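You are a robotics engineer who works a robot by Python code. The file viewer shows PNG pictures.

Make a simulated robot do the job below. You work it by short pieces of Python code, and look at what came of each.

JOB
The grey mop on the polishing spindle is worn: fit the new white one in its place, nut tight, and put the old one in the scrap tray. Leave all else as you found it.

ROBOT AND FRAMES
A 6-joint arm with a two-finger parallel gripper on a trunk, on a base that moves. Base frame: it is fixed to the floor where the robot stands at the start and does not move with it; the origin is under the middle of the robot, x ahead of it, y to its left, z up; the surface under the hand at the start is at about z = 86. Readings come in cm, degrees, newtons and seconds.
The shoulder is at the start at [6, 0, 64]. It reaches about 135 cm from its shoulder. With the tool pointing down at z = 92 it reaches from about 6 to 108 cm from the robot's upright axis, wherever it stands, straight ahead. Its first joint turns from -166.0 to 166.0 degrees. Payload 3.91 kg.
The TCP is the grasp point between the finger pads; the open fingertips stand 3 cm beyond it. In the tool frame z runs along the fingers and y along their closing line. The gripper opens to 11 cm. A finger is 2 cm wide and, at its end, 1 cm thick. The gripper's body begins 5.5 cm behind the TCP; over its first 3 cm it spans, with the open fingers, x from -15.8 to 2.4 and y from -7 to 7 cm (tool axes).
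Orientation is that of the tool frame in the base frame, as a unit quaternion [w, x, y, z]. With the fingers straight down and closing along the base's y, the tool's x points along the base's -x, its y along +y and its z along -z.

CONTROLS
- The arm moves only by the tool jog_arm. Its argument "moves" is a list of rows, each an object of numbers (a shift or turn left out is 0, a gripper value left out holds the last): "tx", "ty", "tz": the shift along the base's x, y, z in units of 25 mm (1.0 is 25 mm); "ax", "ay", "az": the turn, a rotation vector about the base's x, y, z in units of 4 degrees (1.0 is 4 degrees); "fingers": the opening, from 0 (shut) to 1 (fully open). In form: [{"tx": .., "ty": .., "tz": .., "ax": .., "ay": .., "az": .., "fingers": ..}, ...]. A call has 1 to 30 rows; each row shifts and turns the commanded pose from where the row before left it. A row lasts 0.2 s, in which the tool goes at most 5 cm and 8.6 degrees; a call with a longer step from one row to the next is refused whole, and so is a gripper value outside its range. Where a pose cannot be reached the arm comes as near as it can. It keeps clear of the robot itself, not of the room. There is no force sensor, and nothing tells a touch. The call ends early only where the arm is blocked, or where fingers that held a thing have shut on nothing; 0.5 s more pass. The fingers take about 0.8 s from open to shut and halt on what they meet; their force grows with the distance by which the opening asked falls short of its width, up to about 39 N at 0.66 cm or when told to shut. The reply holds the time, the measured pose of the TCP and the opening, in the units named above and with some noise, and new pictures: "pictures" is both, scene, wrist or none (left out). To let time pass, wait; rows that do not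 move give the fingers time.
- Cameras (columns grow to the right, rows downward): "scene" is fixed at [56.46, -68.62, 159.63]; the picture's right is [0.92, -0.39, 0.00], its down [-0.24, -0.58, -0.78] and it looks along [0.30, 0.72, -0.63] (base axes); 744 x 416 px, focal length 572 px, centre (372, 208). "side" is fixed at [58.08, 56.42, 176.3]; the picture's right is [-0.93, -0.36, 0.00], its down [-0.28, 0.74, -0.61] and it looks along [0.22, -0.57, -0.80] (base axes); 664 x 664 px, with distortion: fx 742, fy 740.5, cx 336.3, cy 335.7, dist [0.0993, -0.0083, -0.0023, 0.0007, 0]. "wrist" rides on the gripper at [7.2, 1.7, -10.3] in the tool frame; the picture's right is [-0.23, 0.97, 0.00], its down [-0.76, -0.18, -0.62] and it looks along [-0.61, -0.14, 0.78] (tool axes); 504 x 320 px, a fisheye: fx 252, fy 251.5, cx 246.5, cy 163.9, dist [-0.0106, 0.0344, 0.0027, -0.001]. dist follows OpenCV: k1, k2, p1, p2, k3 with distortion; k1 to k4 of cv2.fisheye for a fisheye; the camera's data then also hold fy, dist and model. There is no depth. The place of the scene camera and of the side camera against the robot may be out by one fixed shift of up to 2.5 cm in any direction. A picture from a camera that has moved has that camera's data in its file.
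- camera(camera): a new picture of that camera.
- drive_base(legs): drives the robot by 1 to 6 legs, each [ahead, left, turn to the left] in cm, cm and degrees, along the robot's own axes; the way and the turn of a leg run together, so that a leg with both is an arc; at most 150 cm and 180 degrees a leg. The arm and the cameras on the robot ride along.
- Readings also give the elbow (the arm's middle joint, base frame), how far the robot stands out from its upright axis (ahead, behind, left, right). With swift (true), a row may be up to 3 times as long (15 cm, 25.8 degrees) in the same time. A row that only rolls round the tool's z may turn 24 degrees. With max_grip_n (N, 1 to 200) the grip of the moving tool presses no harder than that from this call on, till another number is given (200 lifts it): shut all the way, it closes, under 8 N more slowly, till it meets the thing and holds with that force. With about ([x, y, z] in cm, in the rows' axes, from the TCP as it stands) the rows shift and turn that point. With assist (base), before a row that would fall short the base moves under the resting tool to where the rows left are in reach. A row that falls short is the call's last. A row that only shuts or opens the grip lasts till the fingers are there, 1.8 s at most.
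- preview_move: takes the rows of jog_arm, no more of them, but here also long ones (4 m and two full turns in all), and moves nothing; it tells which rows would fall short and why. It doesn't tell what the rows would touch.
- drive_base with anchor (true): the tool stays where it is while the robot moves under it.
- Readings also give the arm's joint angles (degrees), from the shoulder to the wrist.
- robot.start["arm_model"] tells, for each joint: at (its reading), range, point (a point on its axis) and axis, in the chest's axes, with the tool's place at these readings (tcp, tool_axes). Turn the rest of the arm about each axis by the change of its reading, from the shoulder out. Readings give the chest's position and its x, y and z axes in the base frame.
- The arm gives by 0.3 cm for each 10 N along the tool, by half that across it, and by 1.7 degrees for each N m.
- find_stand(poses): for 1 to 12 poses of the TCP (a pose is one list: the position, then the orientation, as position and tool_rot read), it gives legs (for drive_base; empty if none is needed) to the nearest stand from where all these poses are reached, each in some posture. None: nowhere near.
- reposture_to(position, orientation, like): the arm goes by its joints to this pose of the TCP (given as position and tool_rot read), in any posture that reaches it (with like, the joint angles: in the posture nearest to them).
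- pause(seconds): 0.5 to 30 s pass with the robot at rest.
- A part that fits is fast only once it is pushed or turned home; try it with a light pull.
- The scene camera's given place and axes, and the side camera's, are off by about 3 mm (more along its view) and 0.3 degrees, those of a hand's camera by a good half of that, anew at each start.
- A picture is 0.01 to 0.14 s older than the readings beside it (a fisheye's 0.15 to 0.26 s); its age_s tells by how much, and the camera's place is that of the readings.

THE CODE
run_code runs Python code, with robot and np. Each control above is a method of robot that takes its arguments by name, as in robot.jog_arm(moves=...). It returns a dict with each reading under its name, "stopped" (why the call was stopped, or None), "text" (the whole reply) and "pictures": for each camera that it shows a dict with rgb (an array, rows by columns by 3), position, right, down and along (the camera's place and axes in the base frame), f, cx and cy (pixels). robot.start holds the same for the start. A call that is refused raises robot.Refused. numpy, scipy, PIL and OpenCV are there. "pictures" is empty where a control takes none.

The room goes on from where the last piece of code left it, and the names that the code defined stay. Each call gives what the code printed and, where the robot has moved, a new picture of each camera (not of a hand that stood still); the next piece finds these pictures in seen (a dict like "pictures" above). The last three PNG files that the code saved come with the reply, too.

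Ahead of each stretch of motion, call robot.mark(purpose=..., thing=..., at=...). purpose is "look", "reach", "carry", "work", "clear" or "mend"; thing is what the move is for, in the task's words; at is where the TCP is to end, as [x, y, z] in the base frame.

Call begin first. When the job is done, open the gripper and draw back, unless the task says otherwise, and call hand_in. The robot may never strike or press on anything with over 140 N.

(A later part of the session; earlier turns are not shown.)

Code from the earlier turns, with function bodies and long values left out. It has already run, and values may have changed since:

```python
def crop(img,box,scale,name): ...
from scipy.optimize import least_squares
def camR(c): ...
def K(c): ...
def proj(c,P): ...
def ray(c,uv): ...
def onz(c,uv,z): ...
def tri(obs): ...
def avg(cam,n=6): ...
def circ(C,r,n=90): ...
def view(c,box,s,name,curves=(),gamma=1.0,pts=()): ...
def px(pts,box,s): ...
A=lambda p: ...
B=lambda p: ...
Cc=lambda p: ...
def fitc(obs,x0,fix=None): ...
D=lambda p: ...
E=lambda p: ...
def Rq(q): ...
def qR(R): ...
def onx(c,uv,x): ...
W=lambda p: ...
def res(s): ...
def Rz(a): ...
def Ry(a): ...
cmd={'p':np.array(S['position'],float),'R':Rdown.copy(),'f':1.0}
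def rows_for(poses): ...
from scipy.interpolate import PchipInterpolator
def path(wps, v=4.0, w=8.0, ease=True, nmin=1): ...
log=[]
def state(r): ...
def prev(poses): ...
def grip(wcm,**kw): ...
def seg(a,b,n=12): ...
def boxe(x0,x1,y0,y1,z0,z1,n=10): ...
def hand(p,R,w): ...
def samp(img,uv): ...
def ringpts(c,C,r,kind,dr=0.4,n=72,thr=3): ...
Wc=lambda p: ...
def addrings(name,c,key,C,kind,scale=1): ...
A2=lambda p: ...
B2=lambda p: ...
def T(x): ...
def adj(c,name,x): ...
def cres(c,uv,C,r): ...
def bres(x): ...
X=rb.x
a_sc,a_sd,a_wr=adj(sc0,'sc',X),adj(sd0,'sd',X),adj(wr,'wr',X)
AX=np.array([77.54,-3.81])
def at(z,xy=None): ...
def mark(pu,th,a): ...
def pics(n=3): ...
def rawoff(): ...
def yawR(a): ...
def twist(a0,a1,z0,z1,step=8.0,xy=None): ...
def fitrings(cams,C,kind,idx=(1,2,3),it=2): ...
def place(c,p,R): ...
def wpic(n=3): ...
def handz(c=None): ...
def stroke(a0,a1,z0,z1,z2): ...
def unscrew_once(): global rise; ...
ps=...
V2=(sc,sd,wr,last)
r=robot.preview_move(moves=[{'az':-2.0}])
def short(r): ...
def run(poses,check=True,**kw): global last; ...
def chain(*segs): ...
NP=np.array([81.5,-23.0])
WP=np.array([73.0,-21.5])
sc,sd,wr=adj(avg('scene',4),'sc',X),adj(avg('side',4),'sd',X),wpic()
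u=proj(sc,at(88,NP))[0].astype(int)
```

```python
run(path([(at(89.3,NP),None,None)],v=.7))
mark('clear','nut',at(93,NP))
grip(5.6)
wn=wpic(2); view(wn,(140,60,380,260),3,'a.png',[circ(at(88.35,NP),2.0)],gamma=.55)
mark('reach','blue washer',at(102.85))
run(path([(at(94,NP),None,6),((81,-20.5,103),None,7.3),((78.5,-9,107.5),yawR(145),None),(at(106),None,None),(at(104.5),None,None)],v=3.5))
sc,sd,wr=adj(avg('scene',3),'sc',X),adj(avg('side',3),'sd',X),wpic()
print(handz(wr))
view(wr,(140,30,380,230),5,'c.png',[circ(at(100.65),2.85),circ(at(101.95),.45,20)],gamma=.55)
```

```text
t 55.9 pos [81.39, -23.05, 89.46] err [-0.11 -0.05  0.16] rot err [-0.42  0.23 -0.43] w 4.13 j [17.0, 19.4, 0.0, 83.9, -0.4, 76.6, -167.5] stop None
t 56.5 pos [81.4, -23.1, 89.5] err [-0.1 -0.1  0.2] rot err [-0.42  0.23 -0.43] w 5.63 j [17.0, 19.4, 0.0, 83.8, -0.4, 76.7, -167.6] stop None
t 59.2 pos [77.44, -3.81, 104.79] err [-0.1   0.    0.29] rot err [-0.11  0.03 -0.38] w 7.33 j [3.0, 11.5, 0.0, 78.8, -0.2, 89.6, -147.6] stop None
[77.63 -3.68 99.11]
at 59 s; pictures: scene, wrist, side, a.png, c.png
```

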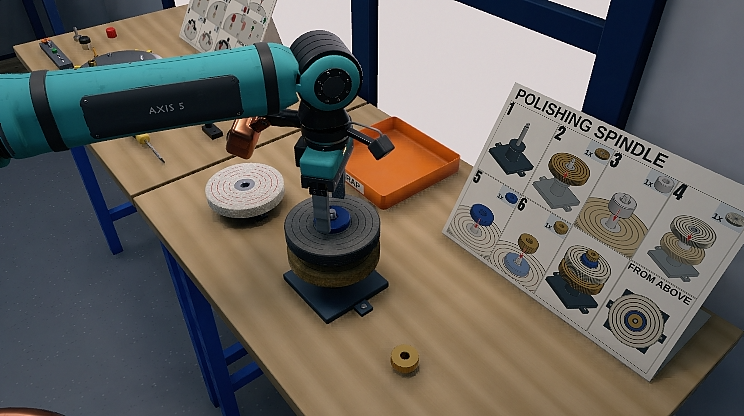

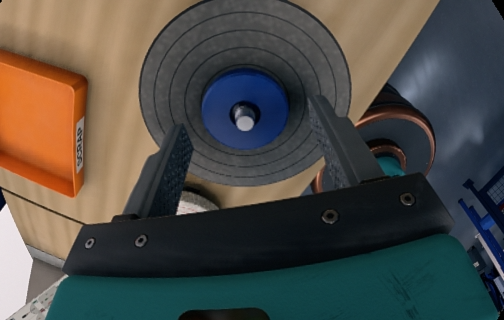

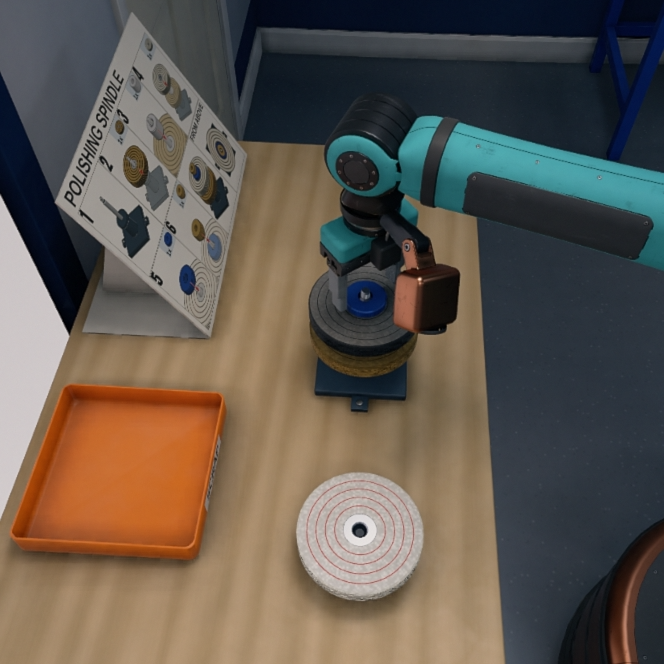

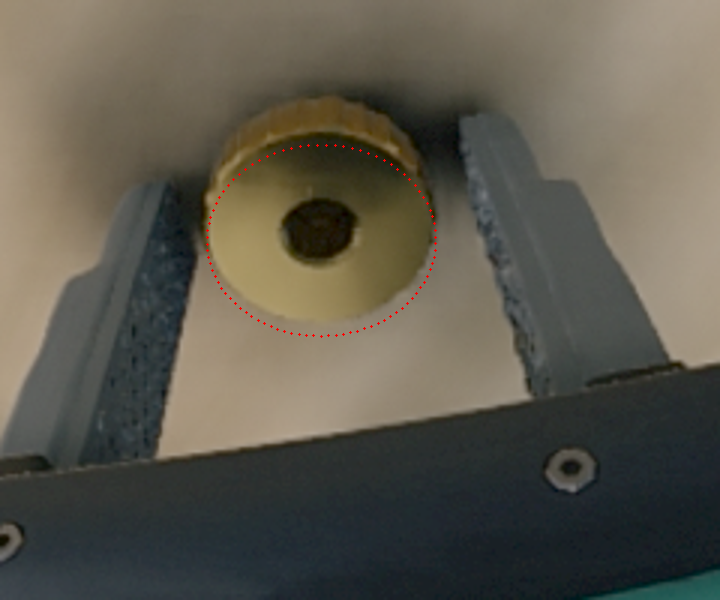

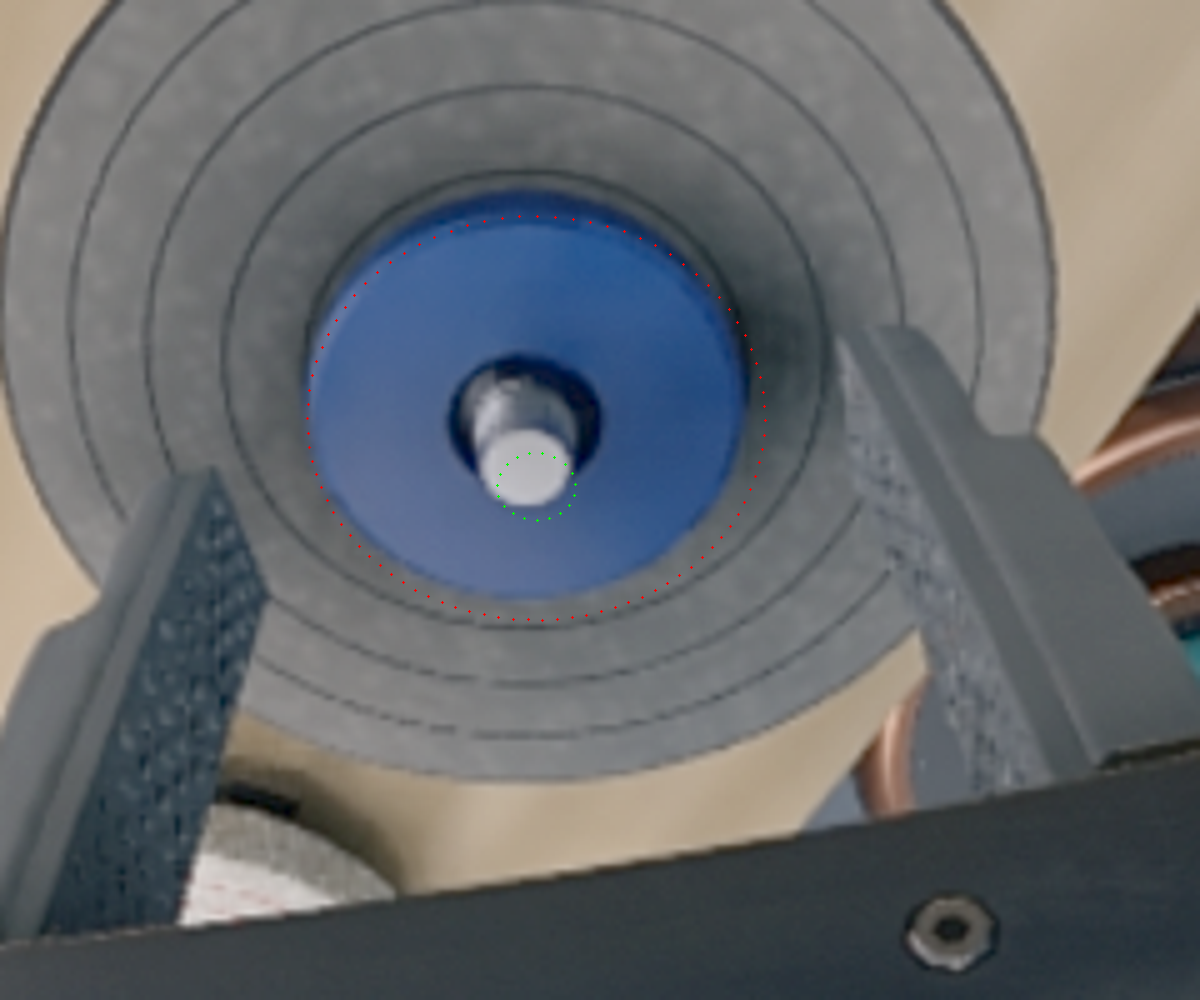

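```python
print(fitrings([sc,sd],at(99.6),'dark'),fitrings([a_sc,a_sd],at(99.6),'dark'))
for z in (99.1,99.4,99.7): print(fitrings([wr],at(z),'dark',it=4))
print(last['text'])
wraw=adj(avg('wrist',3),'wr',X); print(fitrings([wraw],at(99.5),'dark',it=4))
H=hand(cmd['p'],cmd['R'],7.33)[:2]
view(sc,(295,170,370,250),12,'a.png',H,gamma=.55)
view(sd,(315,255,400,335),12,'b.png',H,gamma=.55)
```

```text
(array([77.54, -3.8 , 99.62]), 264, np.float64(0.1155962093525777)) (array([77.54, -3.8 , 99.62]), 359, np.float64(0.11678295705688974))
(array([77.63, -3.68, 99.11]), 191, np.float64(0.011363583879001151))
(array([77.63, -3.68, 99.11]), 191, np.float64(0.018166725161725027))
(array([77.63, -3.68, 99.11]), 191, np.float64(0.012828354310400684))
clock: 59.2
position: [77.44, -3.81, 104.79]
tool_rot: [0.001, 0.953, -0.304, 0.0]
width: 7.33
joint angles: [3.0, 11.5, 0.0, 78.8, -0.2, 89.6, -147.6]
elbow: [22.37, -1.02, 121.02]
joints allow a turn about the tool's z of: [320.0, -20.0]
robot x, y, heading: [-0.14, -0.1, 0.1]
stands out: [84.8, 30.5, 30.5, 30.5]
chest position: [6.23, -0.01, 63.91]
chest axes: [[1.0, -0.0001, -0.004], [0.0001, 1.0, 0.0002], [0.004, -0.0002, 1.0]]
(array([77.47, -3.59, 99.45]), 190, np.float64(0.006445681689142547))
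at 59 s; pictures: a.png, b.png
```

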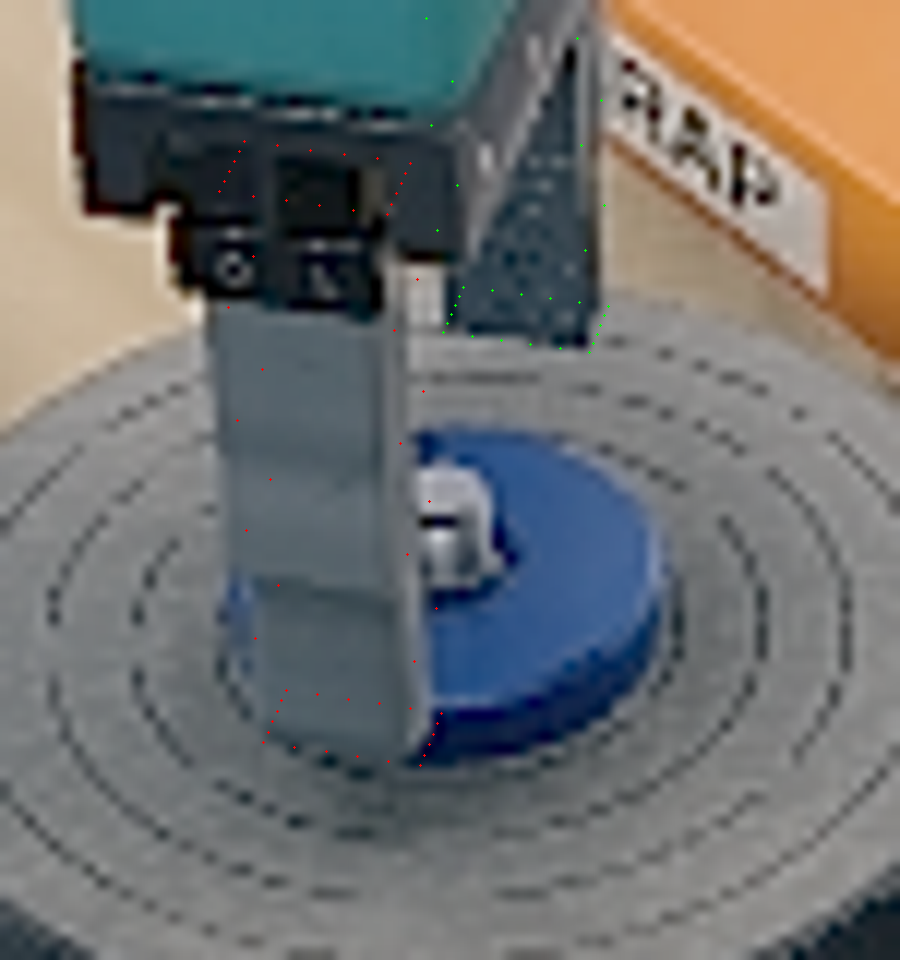

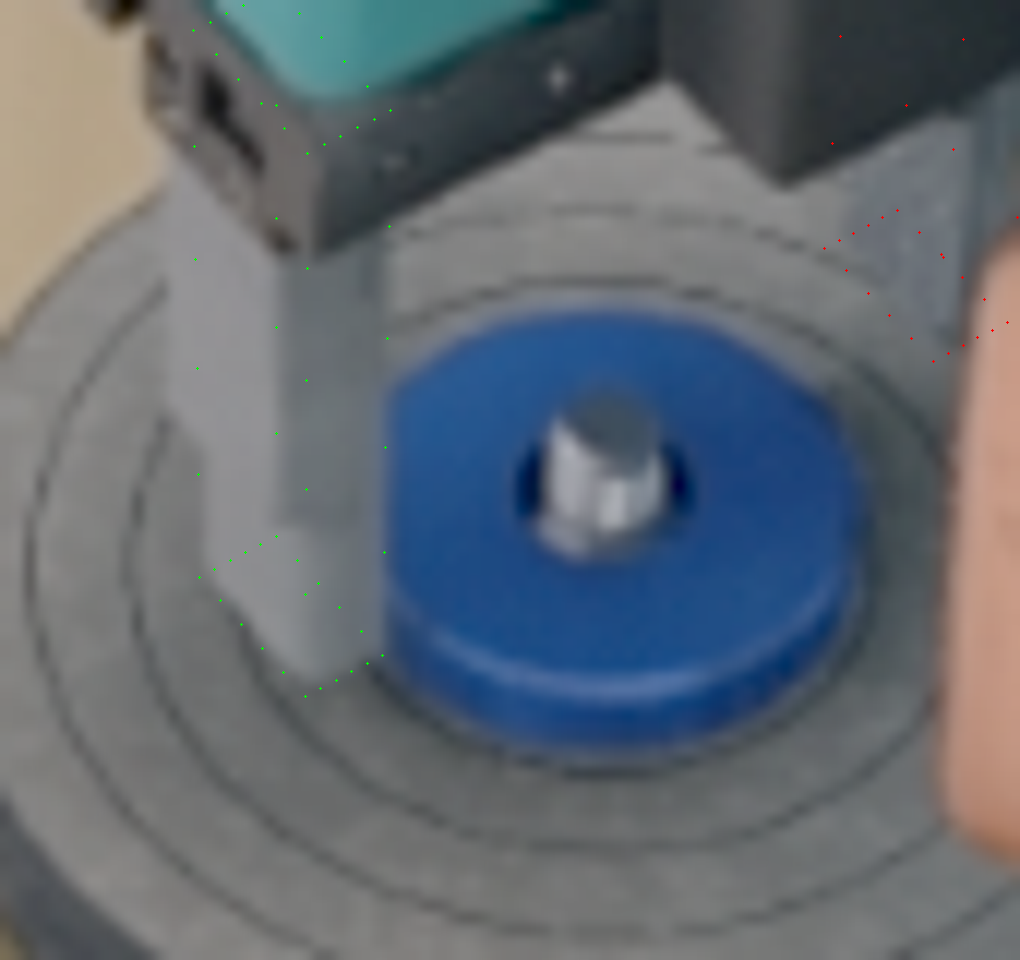

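```python
cmd['p']=cmd['p']+[0,0,.22]
run(path([(at(102.8),None,6.8)],v=.9))
grip(0)
wr=wpic(); Vw=wr; print(handz(wr))
view(wr,(130,50,370,250),5,'c.png',[circ(at(100.65),2.8),circ(at(101.95),.45,20)],gamma=.55)
sc=adj(avg('scene',3),'sc',X);view(sc,(295,170,370,250),12,'a.png',hand(cmd['p'],cmd['R'],5.6)[:2],gamma=.55)
```

```text
t 60.7 pos [77.45, -3.83, 102.97] err [-0.09 -0.02  0.17] rot err [-0.03 -0.11 -0.38] w 6.72 j [3.1, 11.4, 0.0, 80.9, -0.1, 87.6, -147.7] stop None
t 61.7 pos [77.44, -3.78, 102.88] err [-0.1   0.03  0.08] rot err [-0.03 -0.11 -0.38] w 5.45 j [3.1, 11.4, 0.0, 80.9, 0.0, 87.6, -147.7] stop None
[77.58 -3.82 99.71]
at 62 s; pictures: scene, wrist, side, c.png, a.png
```

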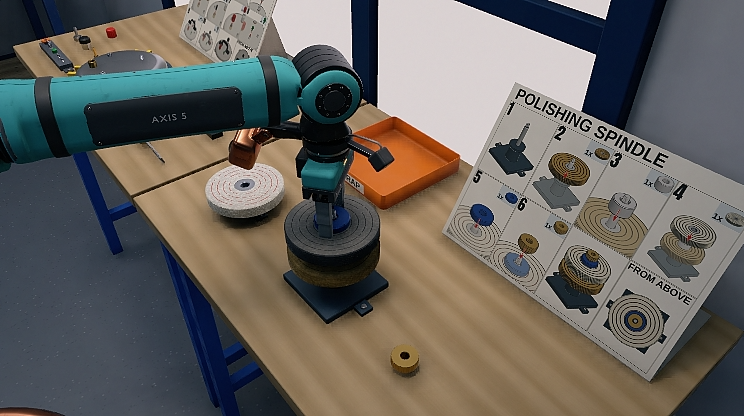

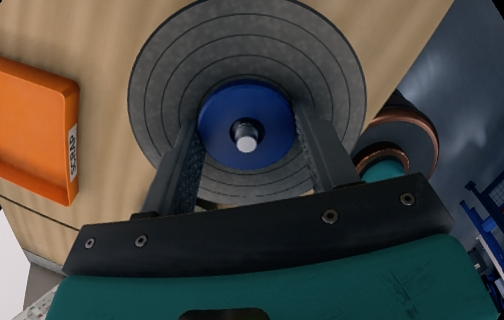

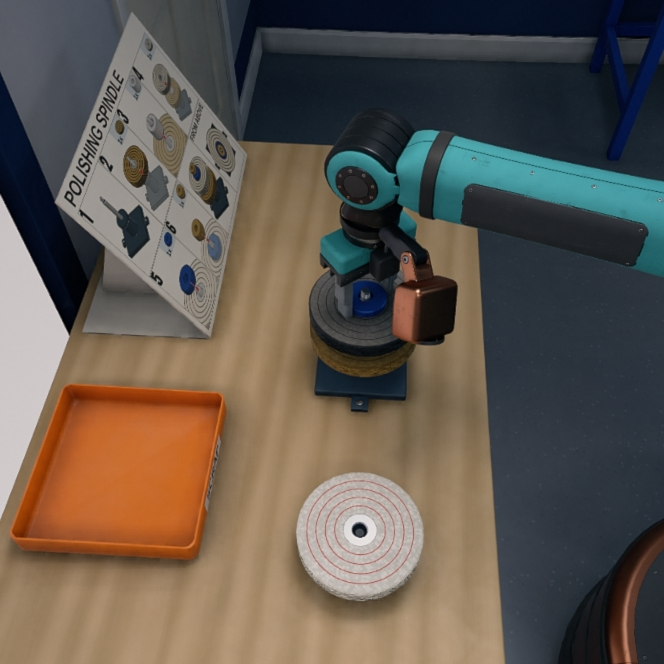

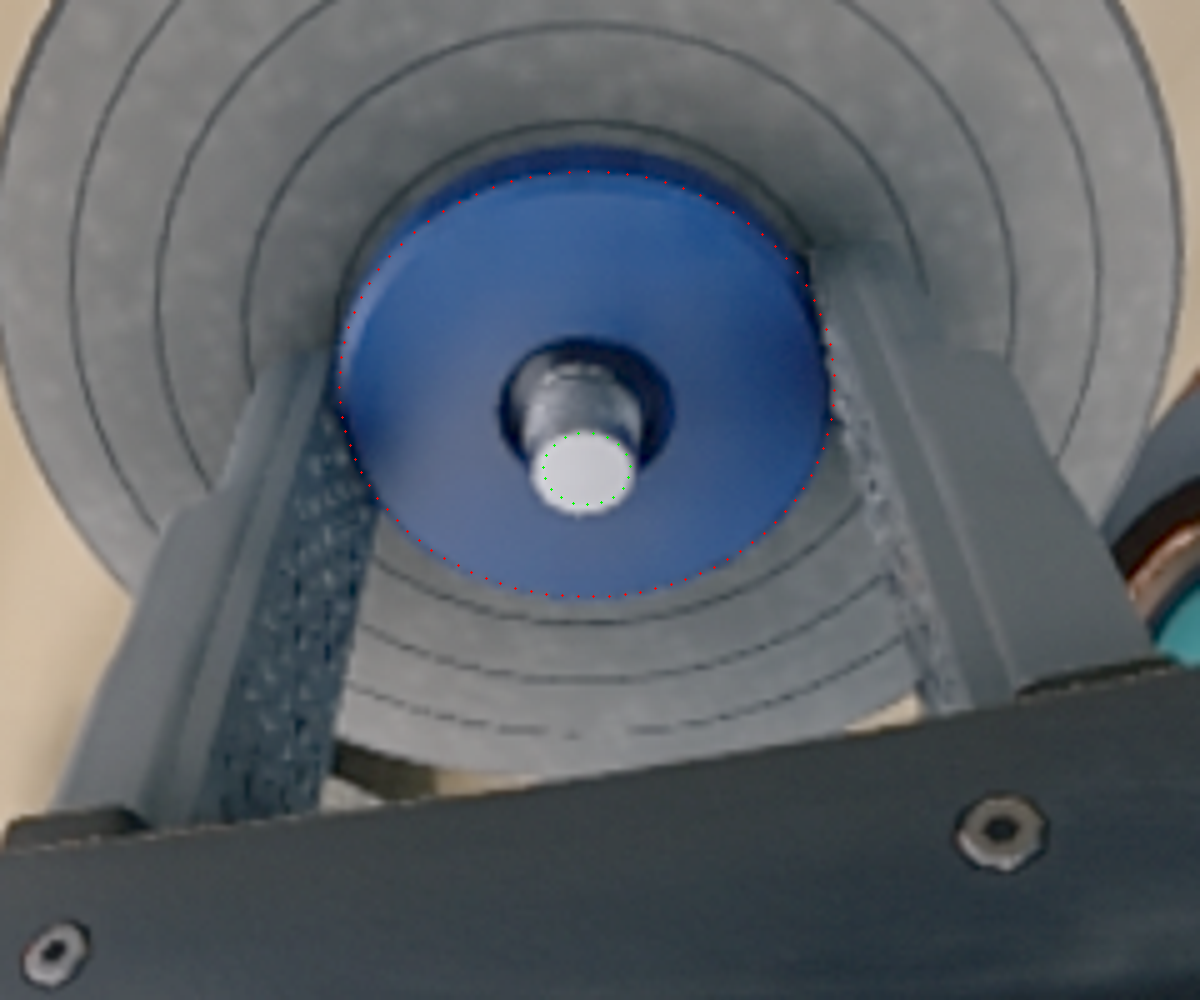

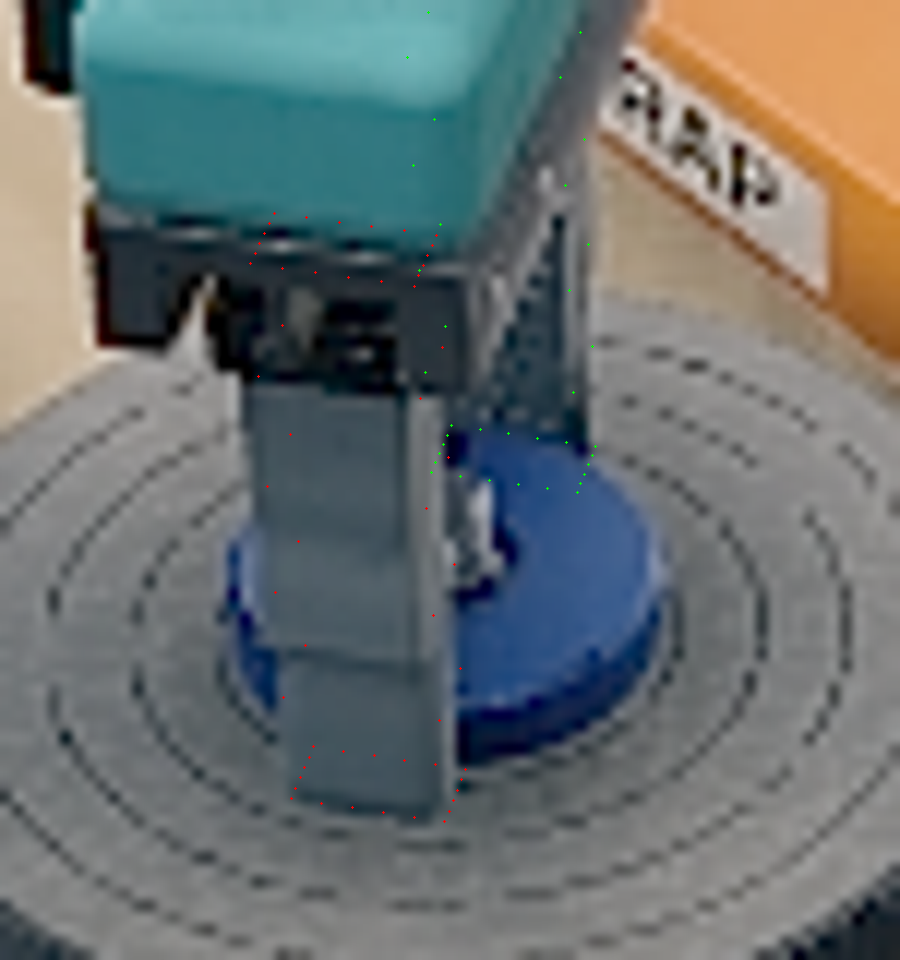

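```python
mark('carry','blue washer',at(89.15,WP))
run(chain(([(at(105.6),None,None)],dict(v=1.0,ease=False)),
          ([((77,-7,107),None,None),((73.6,-19,102.5),None,None),(at(96,WP),None,None),(at(90.2,WP),None,None)],dict(v=3.0)),
          ([(at(89.1,WP),None,None)],dict(v=.55,ease=False))))
mark('clear','blue washer',at(94,WP))
grip(7.0)
wr=wpic(); Vw2=wr
view(wr,(130,50,370,250),4,'c.png',[circ(at(87.0,WP),2.8)],gamma=.55)
def horR(az,pitch,roll=90): return Rz(az)@Ry(-(90-pitch))@yawR(roll)
print(horR(0,0))
```

```text
t 65.4 pos [72.86, -21.64, 88.97] err [-0.14 -0.14 -0.13] rot err [-0.37  0.36 -0.28] w 5.45 j [17.8, 11.4, 0.0, 95.4, -0.4, 73.2, -162.4] stop None
t 66.0 pos [72.94, -21.76, 88.97] err [-0.06 -0.26 -0.13] rot err [-0.07  0.14 -0.38] w 6.94 j [18.0, 11.4, 0.0, 95.4, -0.1, 73.1, -162.6] stop None
[[-0. -0.  1.]
 [-1.  0.  0.]
 [-0. -1. -0.]]
at 66 s; pictures: scene, wrist, side, c.png
```

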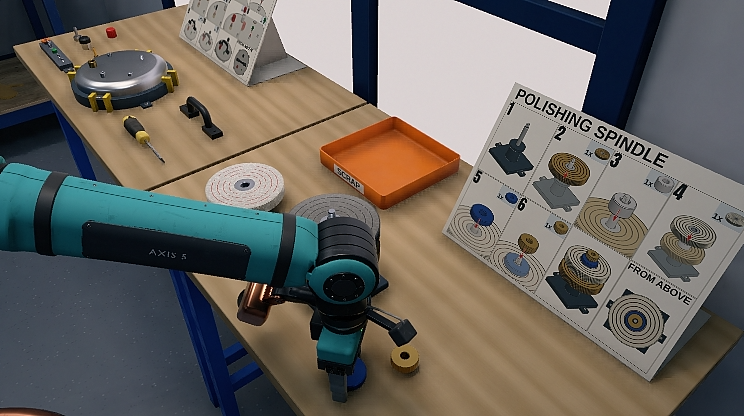

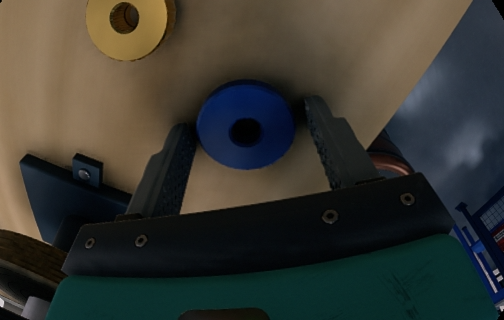

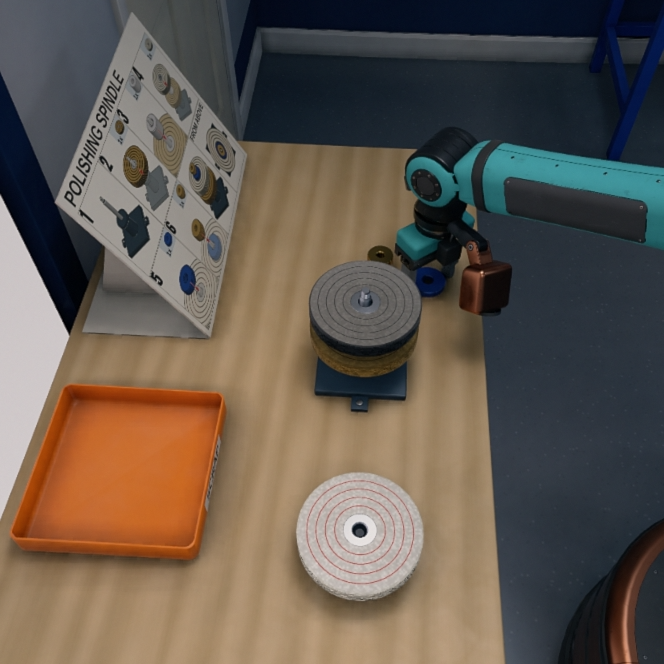

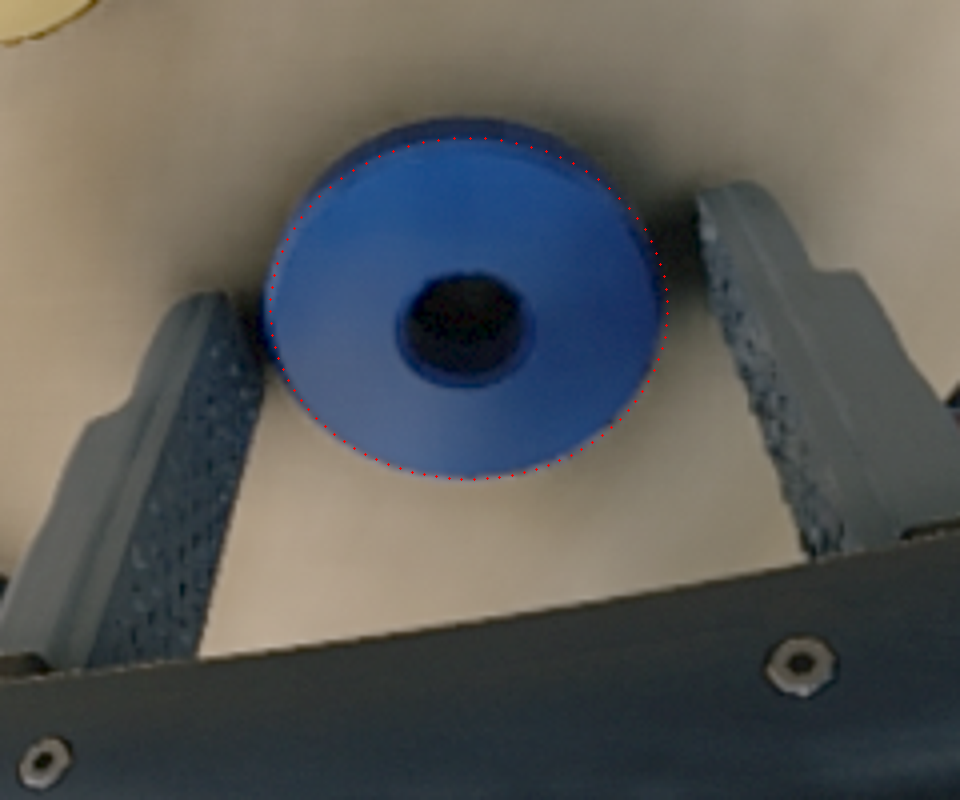

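```python
def boxp(x0,x1,y0,y1,z0,z1,s=.7):
    g=[np.linspace(a,b,max(2,int(np.ceil(abs(b-a)/s))+1)) for a,b in((x0,x1),(y0,y1),(z0,z1))]
    return np.array(np.meshgrid(*g)).reshape(3,-1).T
BODY={'rail':boxp(-2.3,2.3,-6.05,6.05,-10.5,-5.5),'box':boxp(-4.6,-2.3,-2.2,2.2,-11,-7),'flange':boxp(-3.7,3.7,-3.7,3.7,-16,-10.5,1.2),'wrist':boxp(-5,5,-5,5,-25.5,-15.5,1.5),'prot':boxp(-17.5,-9,-3.7,3.7,-13.5,-5.3,1),'cam':boxp(6,10.3,-.3,3.7,-13.3,-9.3)}
def parts(w):
    d=dict(BODY); h=w/2
    d['fing']=np.vstack([boxp(-1,1,s*h,s*(h+1),.6,3,.4) for s in(1,-1)]+[boxp(-1,1,s*h,s*(h+1.5),-5.5,.6,.5) for s in(1,-1)]); return d
TZ=85.95
def sd_cyl(P,c,r,z0,z1):
    a=np.linalg.norm(P[:,:2]-c,axis=1)-r; b=np.maximum(z0-P[:,2],P[:,2]-z1)
    return np.minimum(np.maximum(a,b),0)+np.hypot(np.maximum(a,0),np.maximum(b,0))
nT=np.array([.9596,.2814]); E0=onz(a_sd,(490,450),TZ)[:2]
def sd_tab(P):
    a=-(P[:,:2]-E0)@nT; b=P[:,2]-TZ; return np.minimum(np.maximum(a,b),0)+np.hypot(np.maximum(a,0),np.maximum(b,0))
WC=X[24:26].copy()
OB={'table':sd_tab,'brown':lambda P:sd_cyl(P,AX,7.5,92.6,94.9),'grey':lambda P:sd_cyl(P,AX,7.5,97.4,99.62),'pin':lambda P:sd_cyl(P,AX,.6,90,102),'white':lambda P:sd_cyl(P,WC,7.5,88.95,91.15),'washer':lambda P:sd_cyl(P,WP,2.8,86,87),'nut':lambda P:sd_cyl(P,NP,2.1,86,88.4)}
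def clear(poses,skip=(),held=None,thr=2.5,w=None):
    f=cmd['f'];best={}
    for i,(p,R,ff) in enumerate(poses):
        if ff is not None:f=ff
        d=parts(w or f*11)
        if held is not None:d['held']=held
        for k,v in d.items():
            P=v@R.T+p
            for o,fn in OB.items():
                if o in skip: continue
                m=fn(P).min()
                if m<best.get((k,o),(thr,))[0]: best[(k,o)]=(round(float(m),2),i)
    print(len(poses),'rows',best)
SH=np.array([6.1,0.0])
def azi(p): return np.degrees(np.arctan2(p[1]-SH[1],p[0]-SH[0]))
def inpl(p,pitch,roll=90): return (np.array(p,float),horR(azi(p),pitch,roll))
aG=azi(AX); uG=np.array([np.cos(np.radians(aG)),np.sin(np.radians(aG)),0])
def radial(wps,v=4.0,w=8.0):
    # wps: (p,pitch,roll,width); the hand stays in the arm's plane
    Q=np.array([np.r_[a,b,c,d] for a,b,c,d in wps]); T=[0]
    for a,b in zip(Q,Q[1:]): T.append(T[-1]+max(np.linalg.norm(a[:3]-b[:3])/v,np.hypot(*(a[3:5]-b[3:5]))/w,.01))
    D=PchipInterpolator(T,Q)(np.linspace(0,T[-1],80))[1:]
    return path([inpl(q[:3],q[3],q[4])+(q[5],) for q in D],v=v,w=w)
r0=145-azi(WP)
ps=radial([(cmd['p'],90,r0,7),(at(92.5,WP),90,r0,7),((67,-18,98),62,130,6),((63,-9,100),25,95,4.5),(at(98.52)-14*uG,0,90,3.4),(at(98.52)-12*uG,0,90,3.4)])
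clear(ps);prev(ps);print(aG)
```

```text
18 rows {('fing', 'table'): (2.04, 0), ('fing', 'washer'): (1.22, 0), ('fing', 'brown'): (1.76, 17), ('fing', 'grey'): (1.61, 17)}
every row is in reach
-3.0527758830776466
at 66 s; pictures: scene, wrist, side
```

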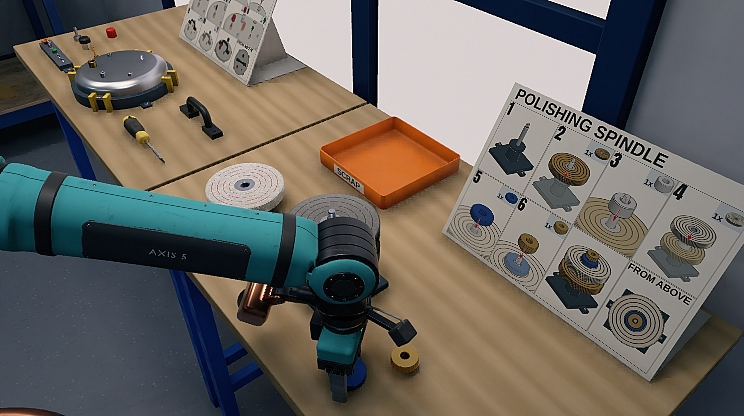

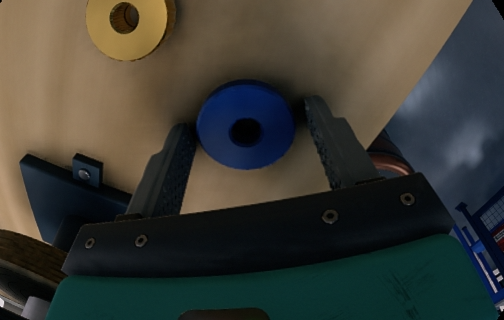

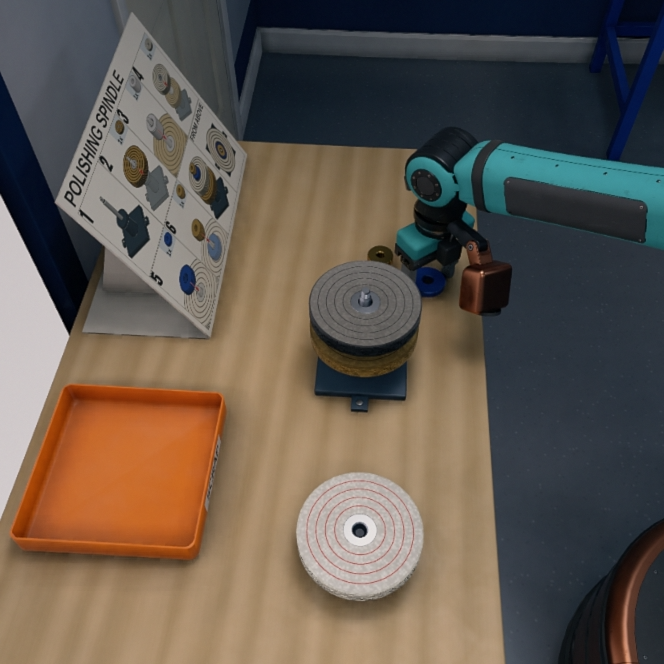

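```python
mark('reach','grey mop',at(98.52)-7.6*uG)
run(ps+[(ps[-1][0],ps[-1][1],None)])
def pics(n=3): return adj(avg('scene',n),'sc',X),adj(avg('side',n),'sd',X),wpic(n)
sc,sd,wr=pics(4); V3=(sc,sd,wr,last,dict(cmd))
H=hand(cmd['p'],Rq(last['tool_rot']),last['width'])[:2]+[boxe(-2.3,2.3,-6,6,-7.5,-5.5,6)@Rq(last['tool_rot']).T+cmd['p']]
view(wr,(60,0,440,260),3.3,'a.png',[circ(at(z),7.5,160) for z in(99.62,97.42,94.9,92.7)]+H[:2],gamma=.55)
view(sc,(190,190,340,310),8,'b.png',H,gamma=.55)
view(sd,(400,250,540,380),8,'c.png',H,gamma=.55)
```

```text
t 70.1 pos [65.34, -3.15, 98.39] err [-0.22  0.02 -0.13] rot err [ 0.52  0.27 -0.1 ] w 3.35 j [2.9, -14.7, 0.0, 135.3, 0.5, -30.4, -90.0] stop None
at 70 s; pictures: scene, wrist, side, a.png, b.png, c.png
```

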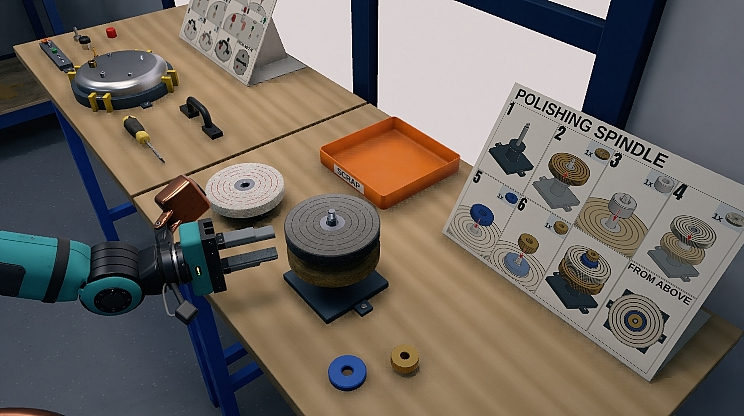

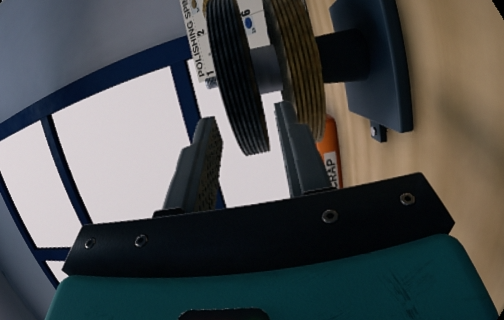

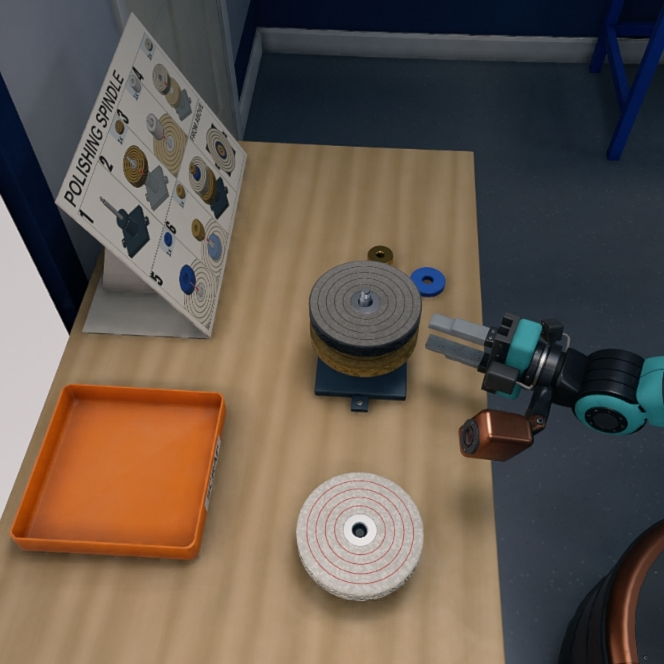

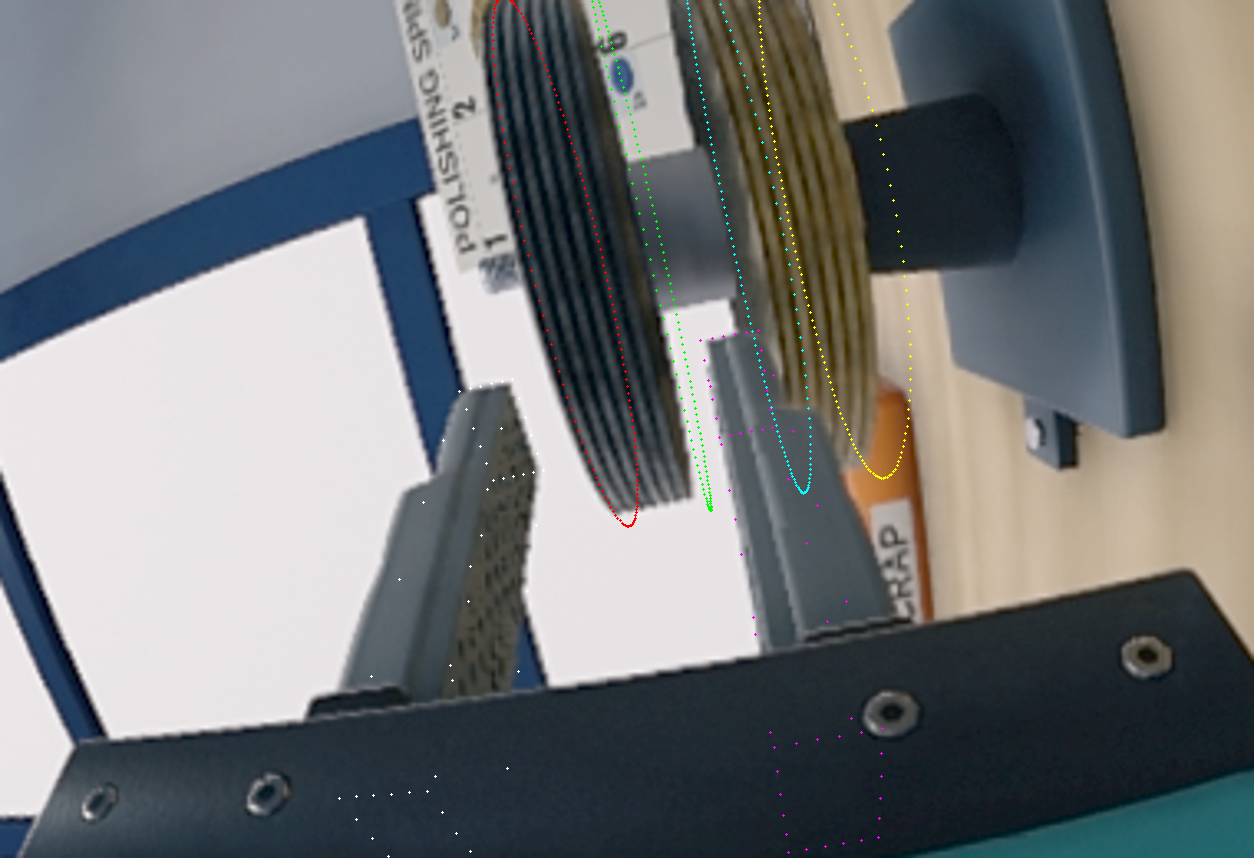

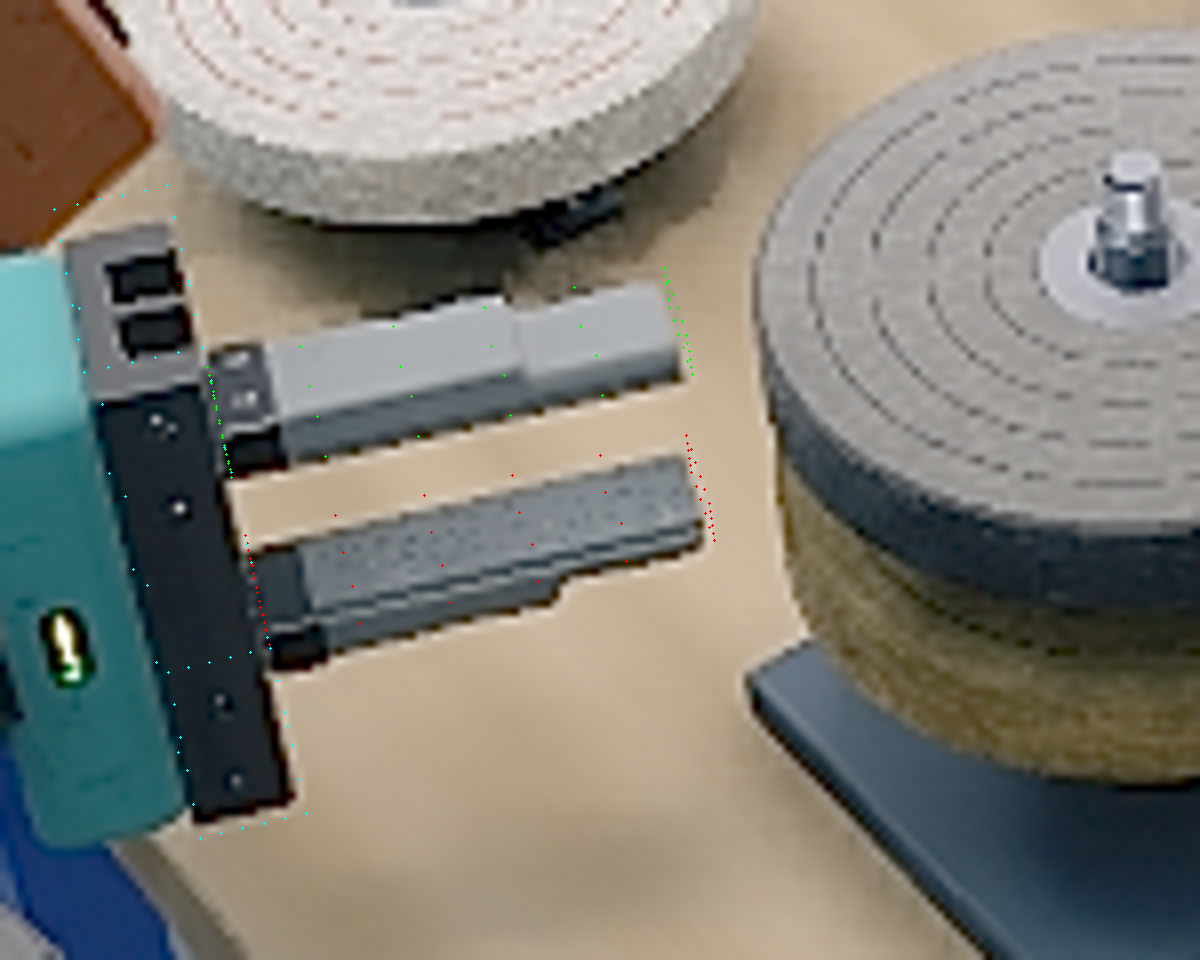

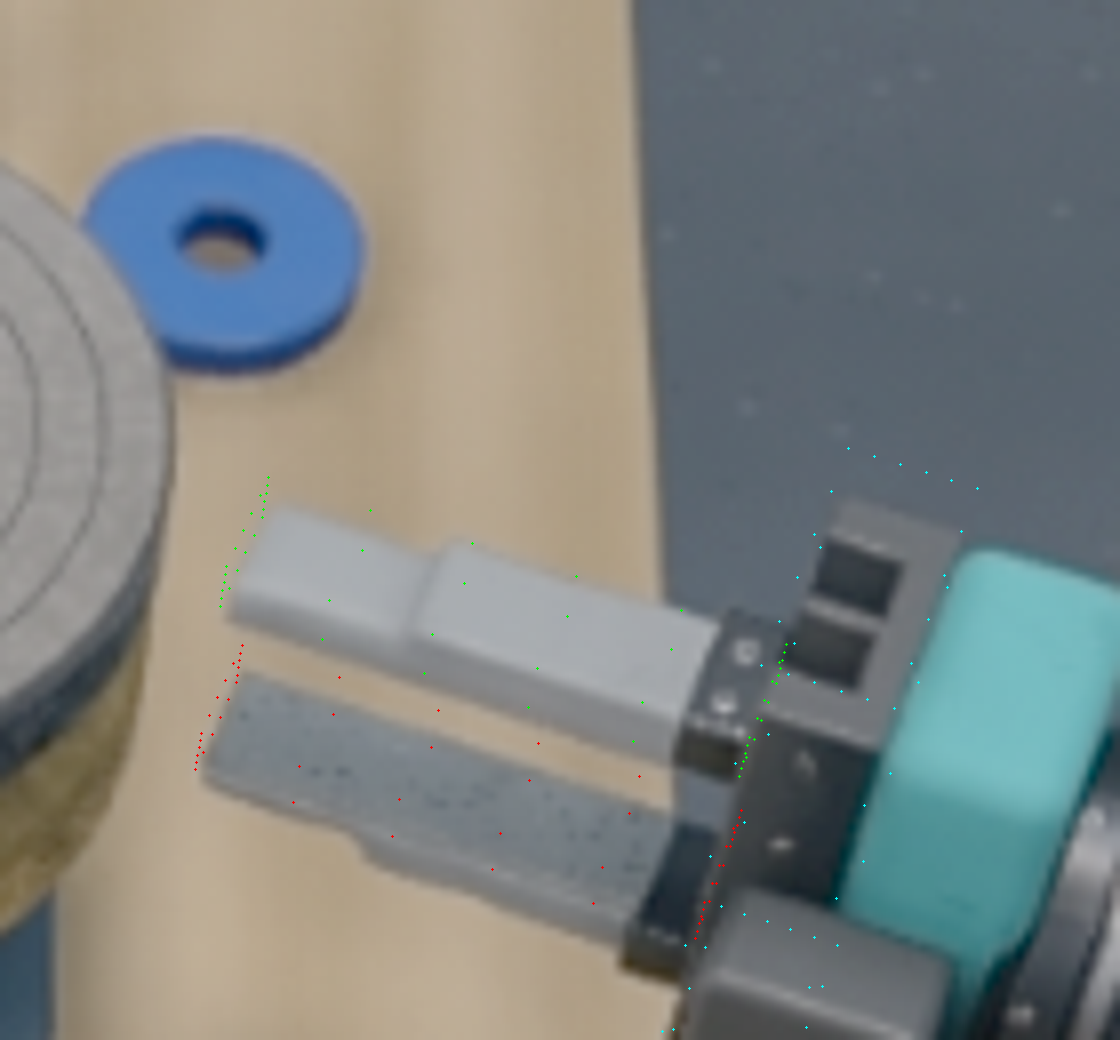

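```python
A3=lambda p:px(p,(190,190),8);B3=lambda p:px(p,(400,250),8)
Rm=Rq(last['tool_rot']);h=last['width']/2+.08
def res(x):
    a,b,z0,z1=x[3:]
    P1=np.array([(a,-b,z1),(a,-b,z0),(-a,-b,z1),(-a,-b,z0),(a,b,z1),(a,b,z0),(-1,h,3),(1,-h,3)])@Rm.T+x[:3]
    P2=np.array([(a,-b,z0),(a,-b,z1),(-a,-b,z0),(-a,-b,z1),(1,h,3),(-1,-h,3)])@Rm.T+x[:3]
    return np.r_[(proj(sc,P1)-A3([(100,405),(200,385),(65,245),(165,222),(195,823),(295,800),(683,453),(683,380)])).ravel(),(proj(sd,P2)-B3([(838,497),(962,533),(760,712),(885,752),(247,672),(228,618)])).ravel()]
r=least_squares(res,np.r_[cmd['p'],2.3,6,-5.5,-7.5]);print(r.x,r.x[:3]-cmd['p'],np.std(r.fun))
w2=place(wr,r.x[:3],Rm)
view(w2,(180,0,360,170),7,'a.png',[circ(at(z),7.4,160) for z in(99.62,97.6,95.2,93.2)]+[circ(at(102),.5,20)],gamma=.55)
view(sd,(345,280,385,320),22,'b.png',[circ(at(102),.5,20),circ(at(99.62),.9,30),circ(at(99.62),.7,30)],gamma=.7)
view(sc,(312,200,352,240),22,'c.png',[circ(at(102),.5,20),circ(at(99.62),.9,30),circ(at(99.62),.7,30)],gamma=.7)
```

```text
[65.4  -3.05 98.21  2.27  5.39 -5.48 -7.33] [-0.15  0.12 -0.31] 0.34043328822674557
at 70 s; pictures: a.png, b.png, c.png
```

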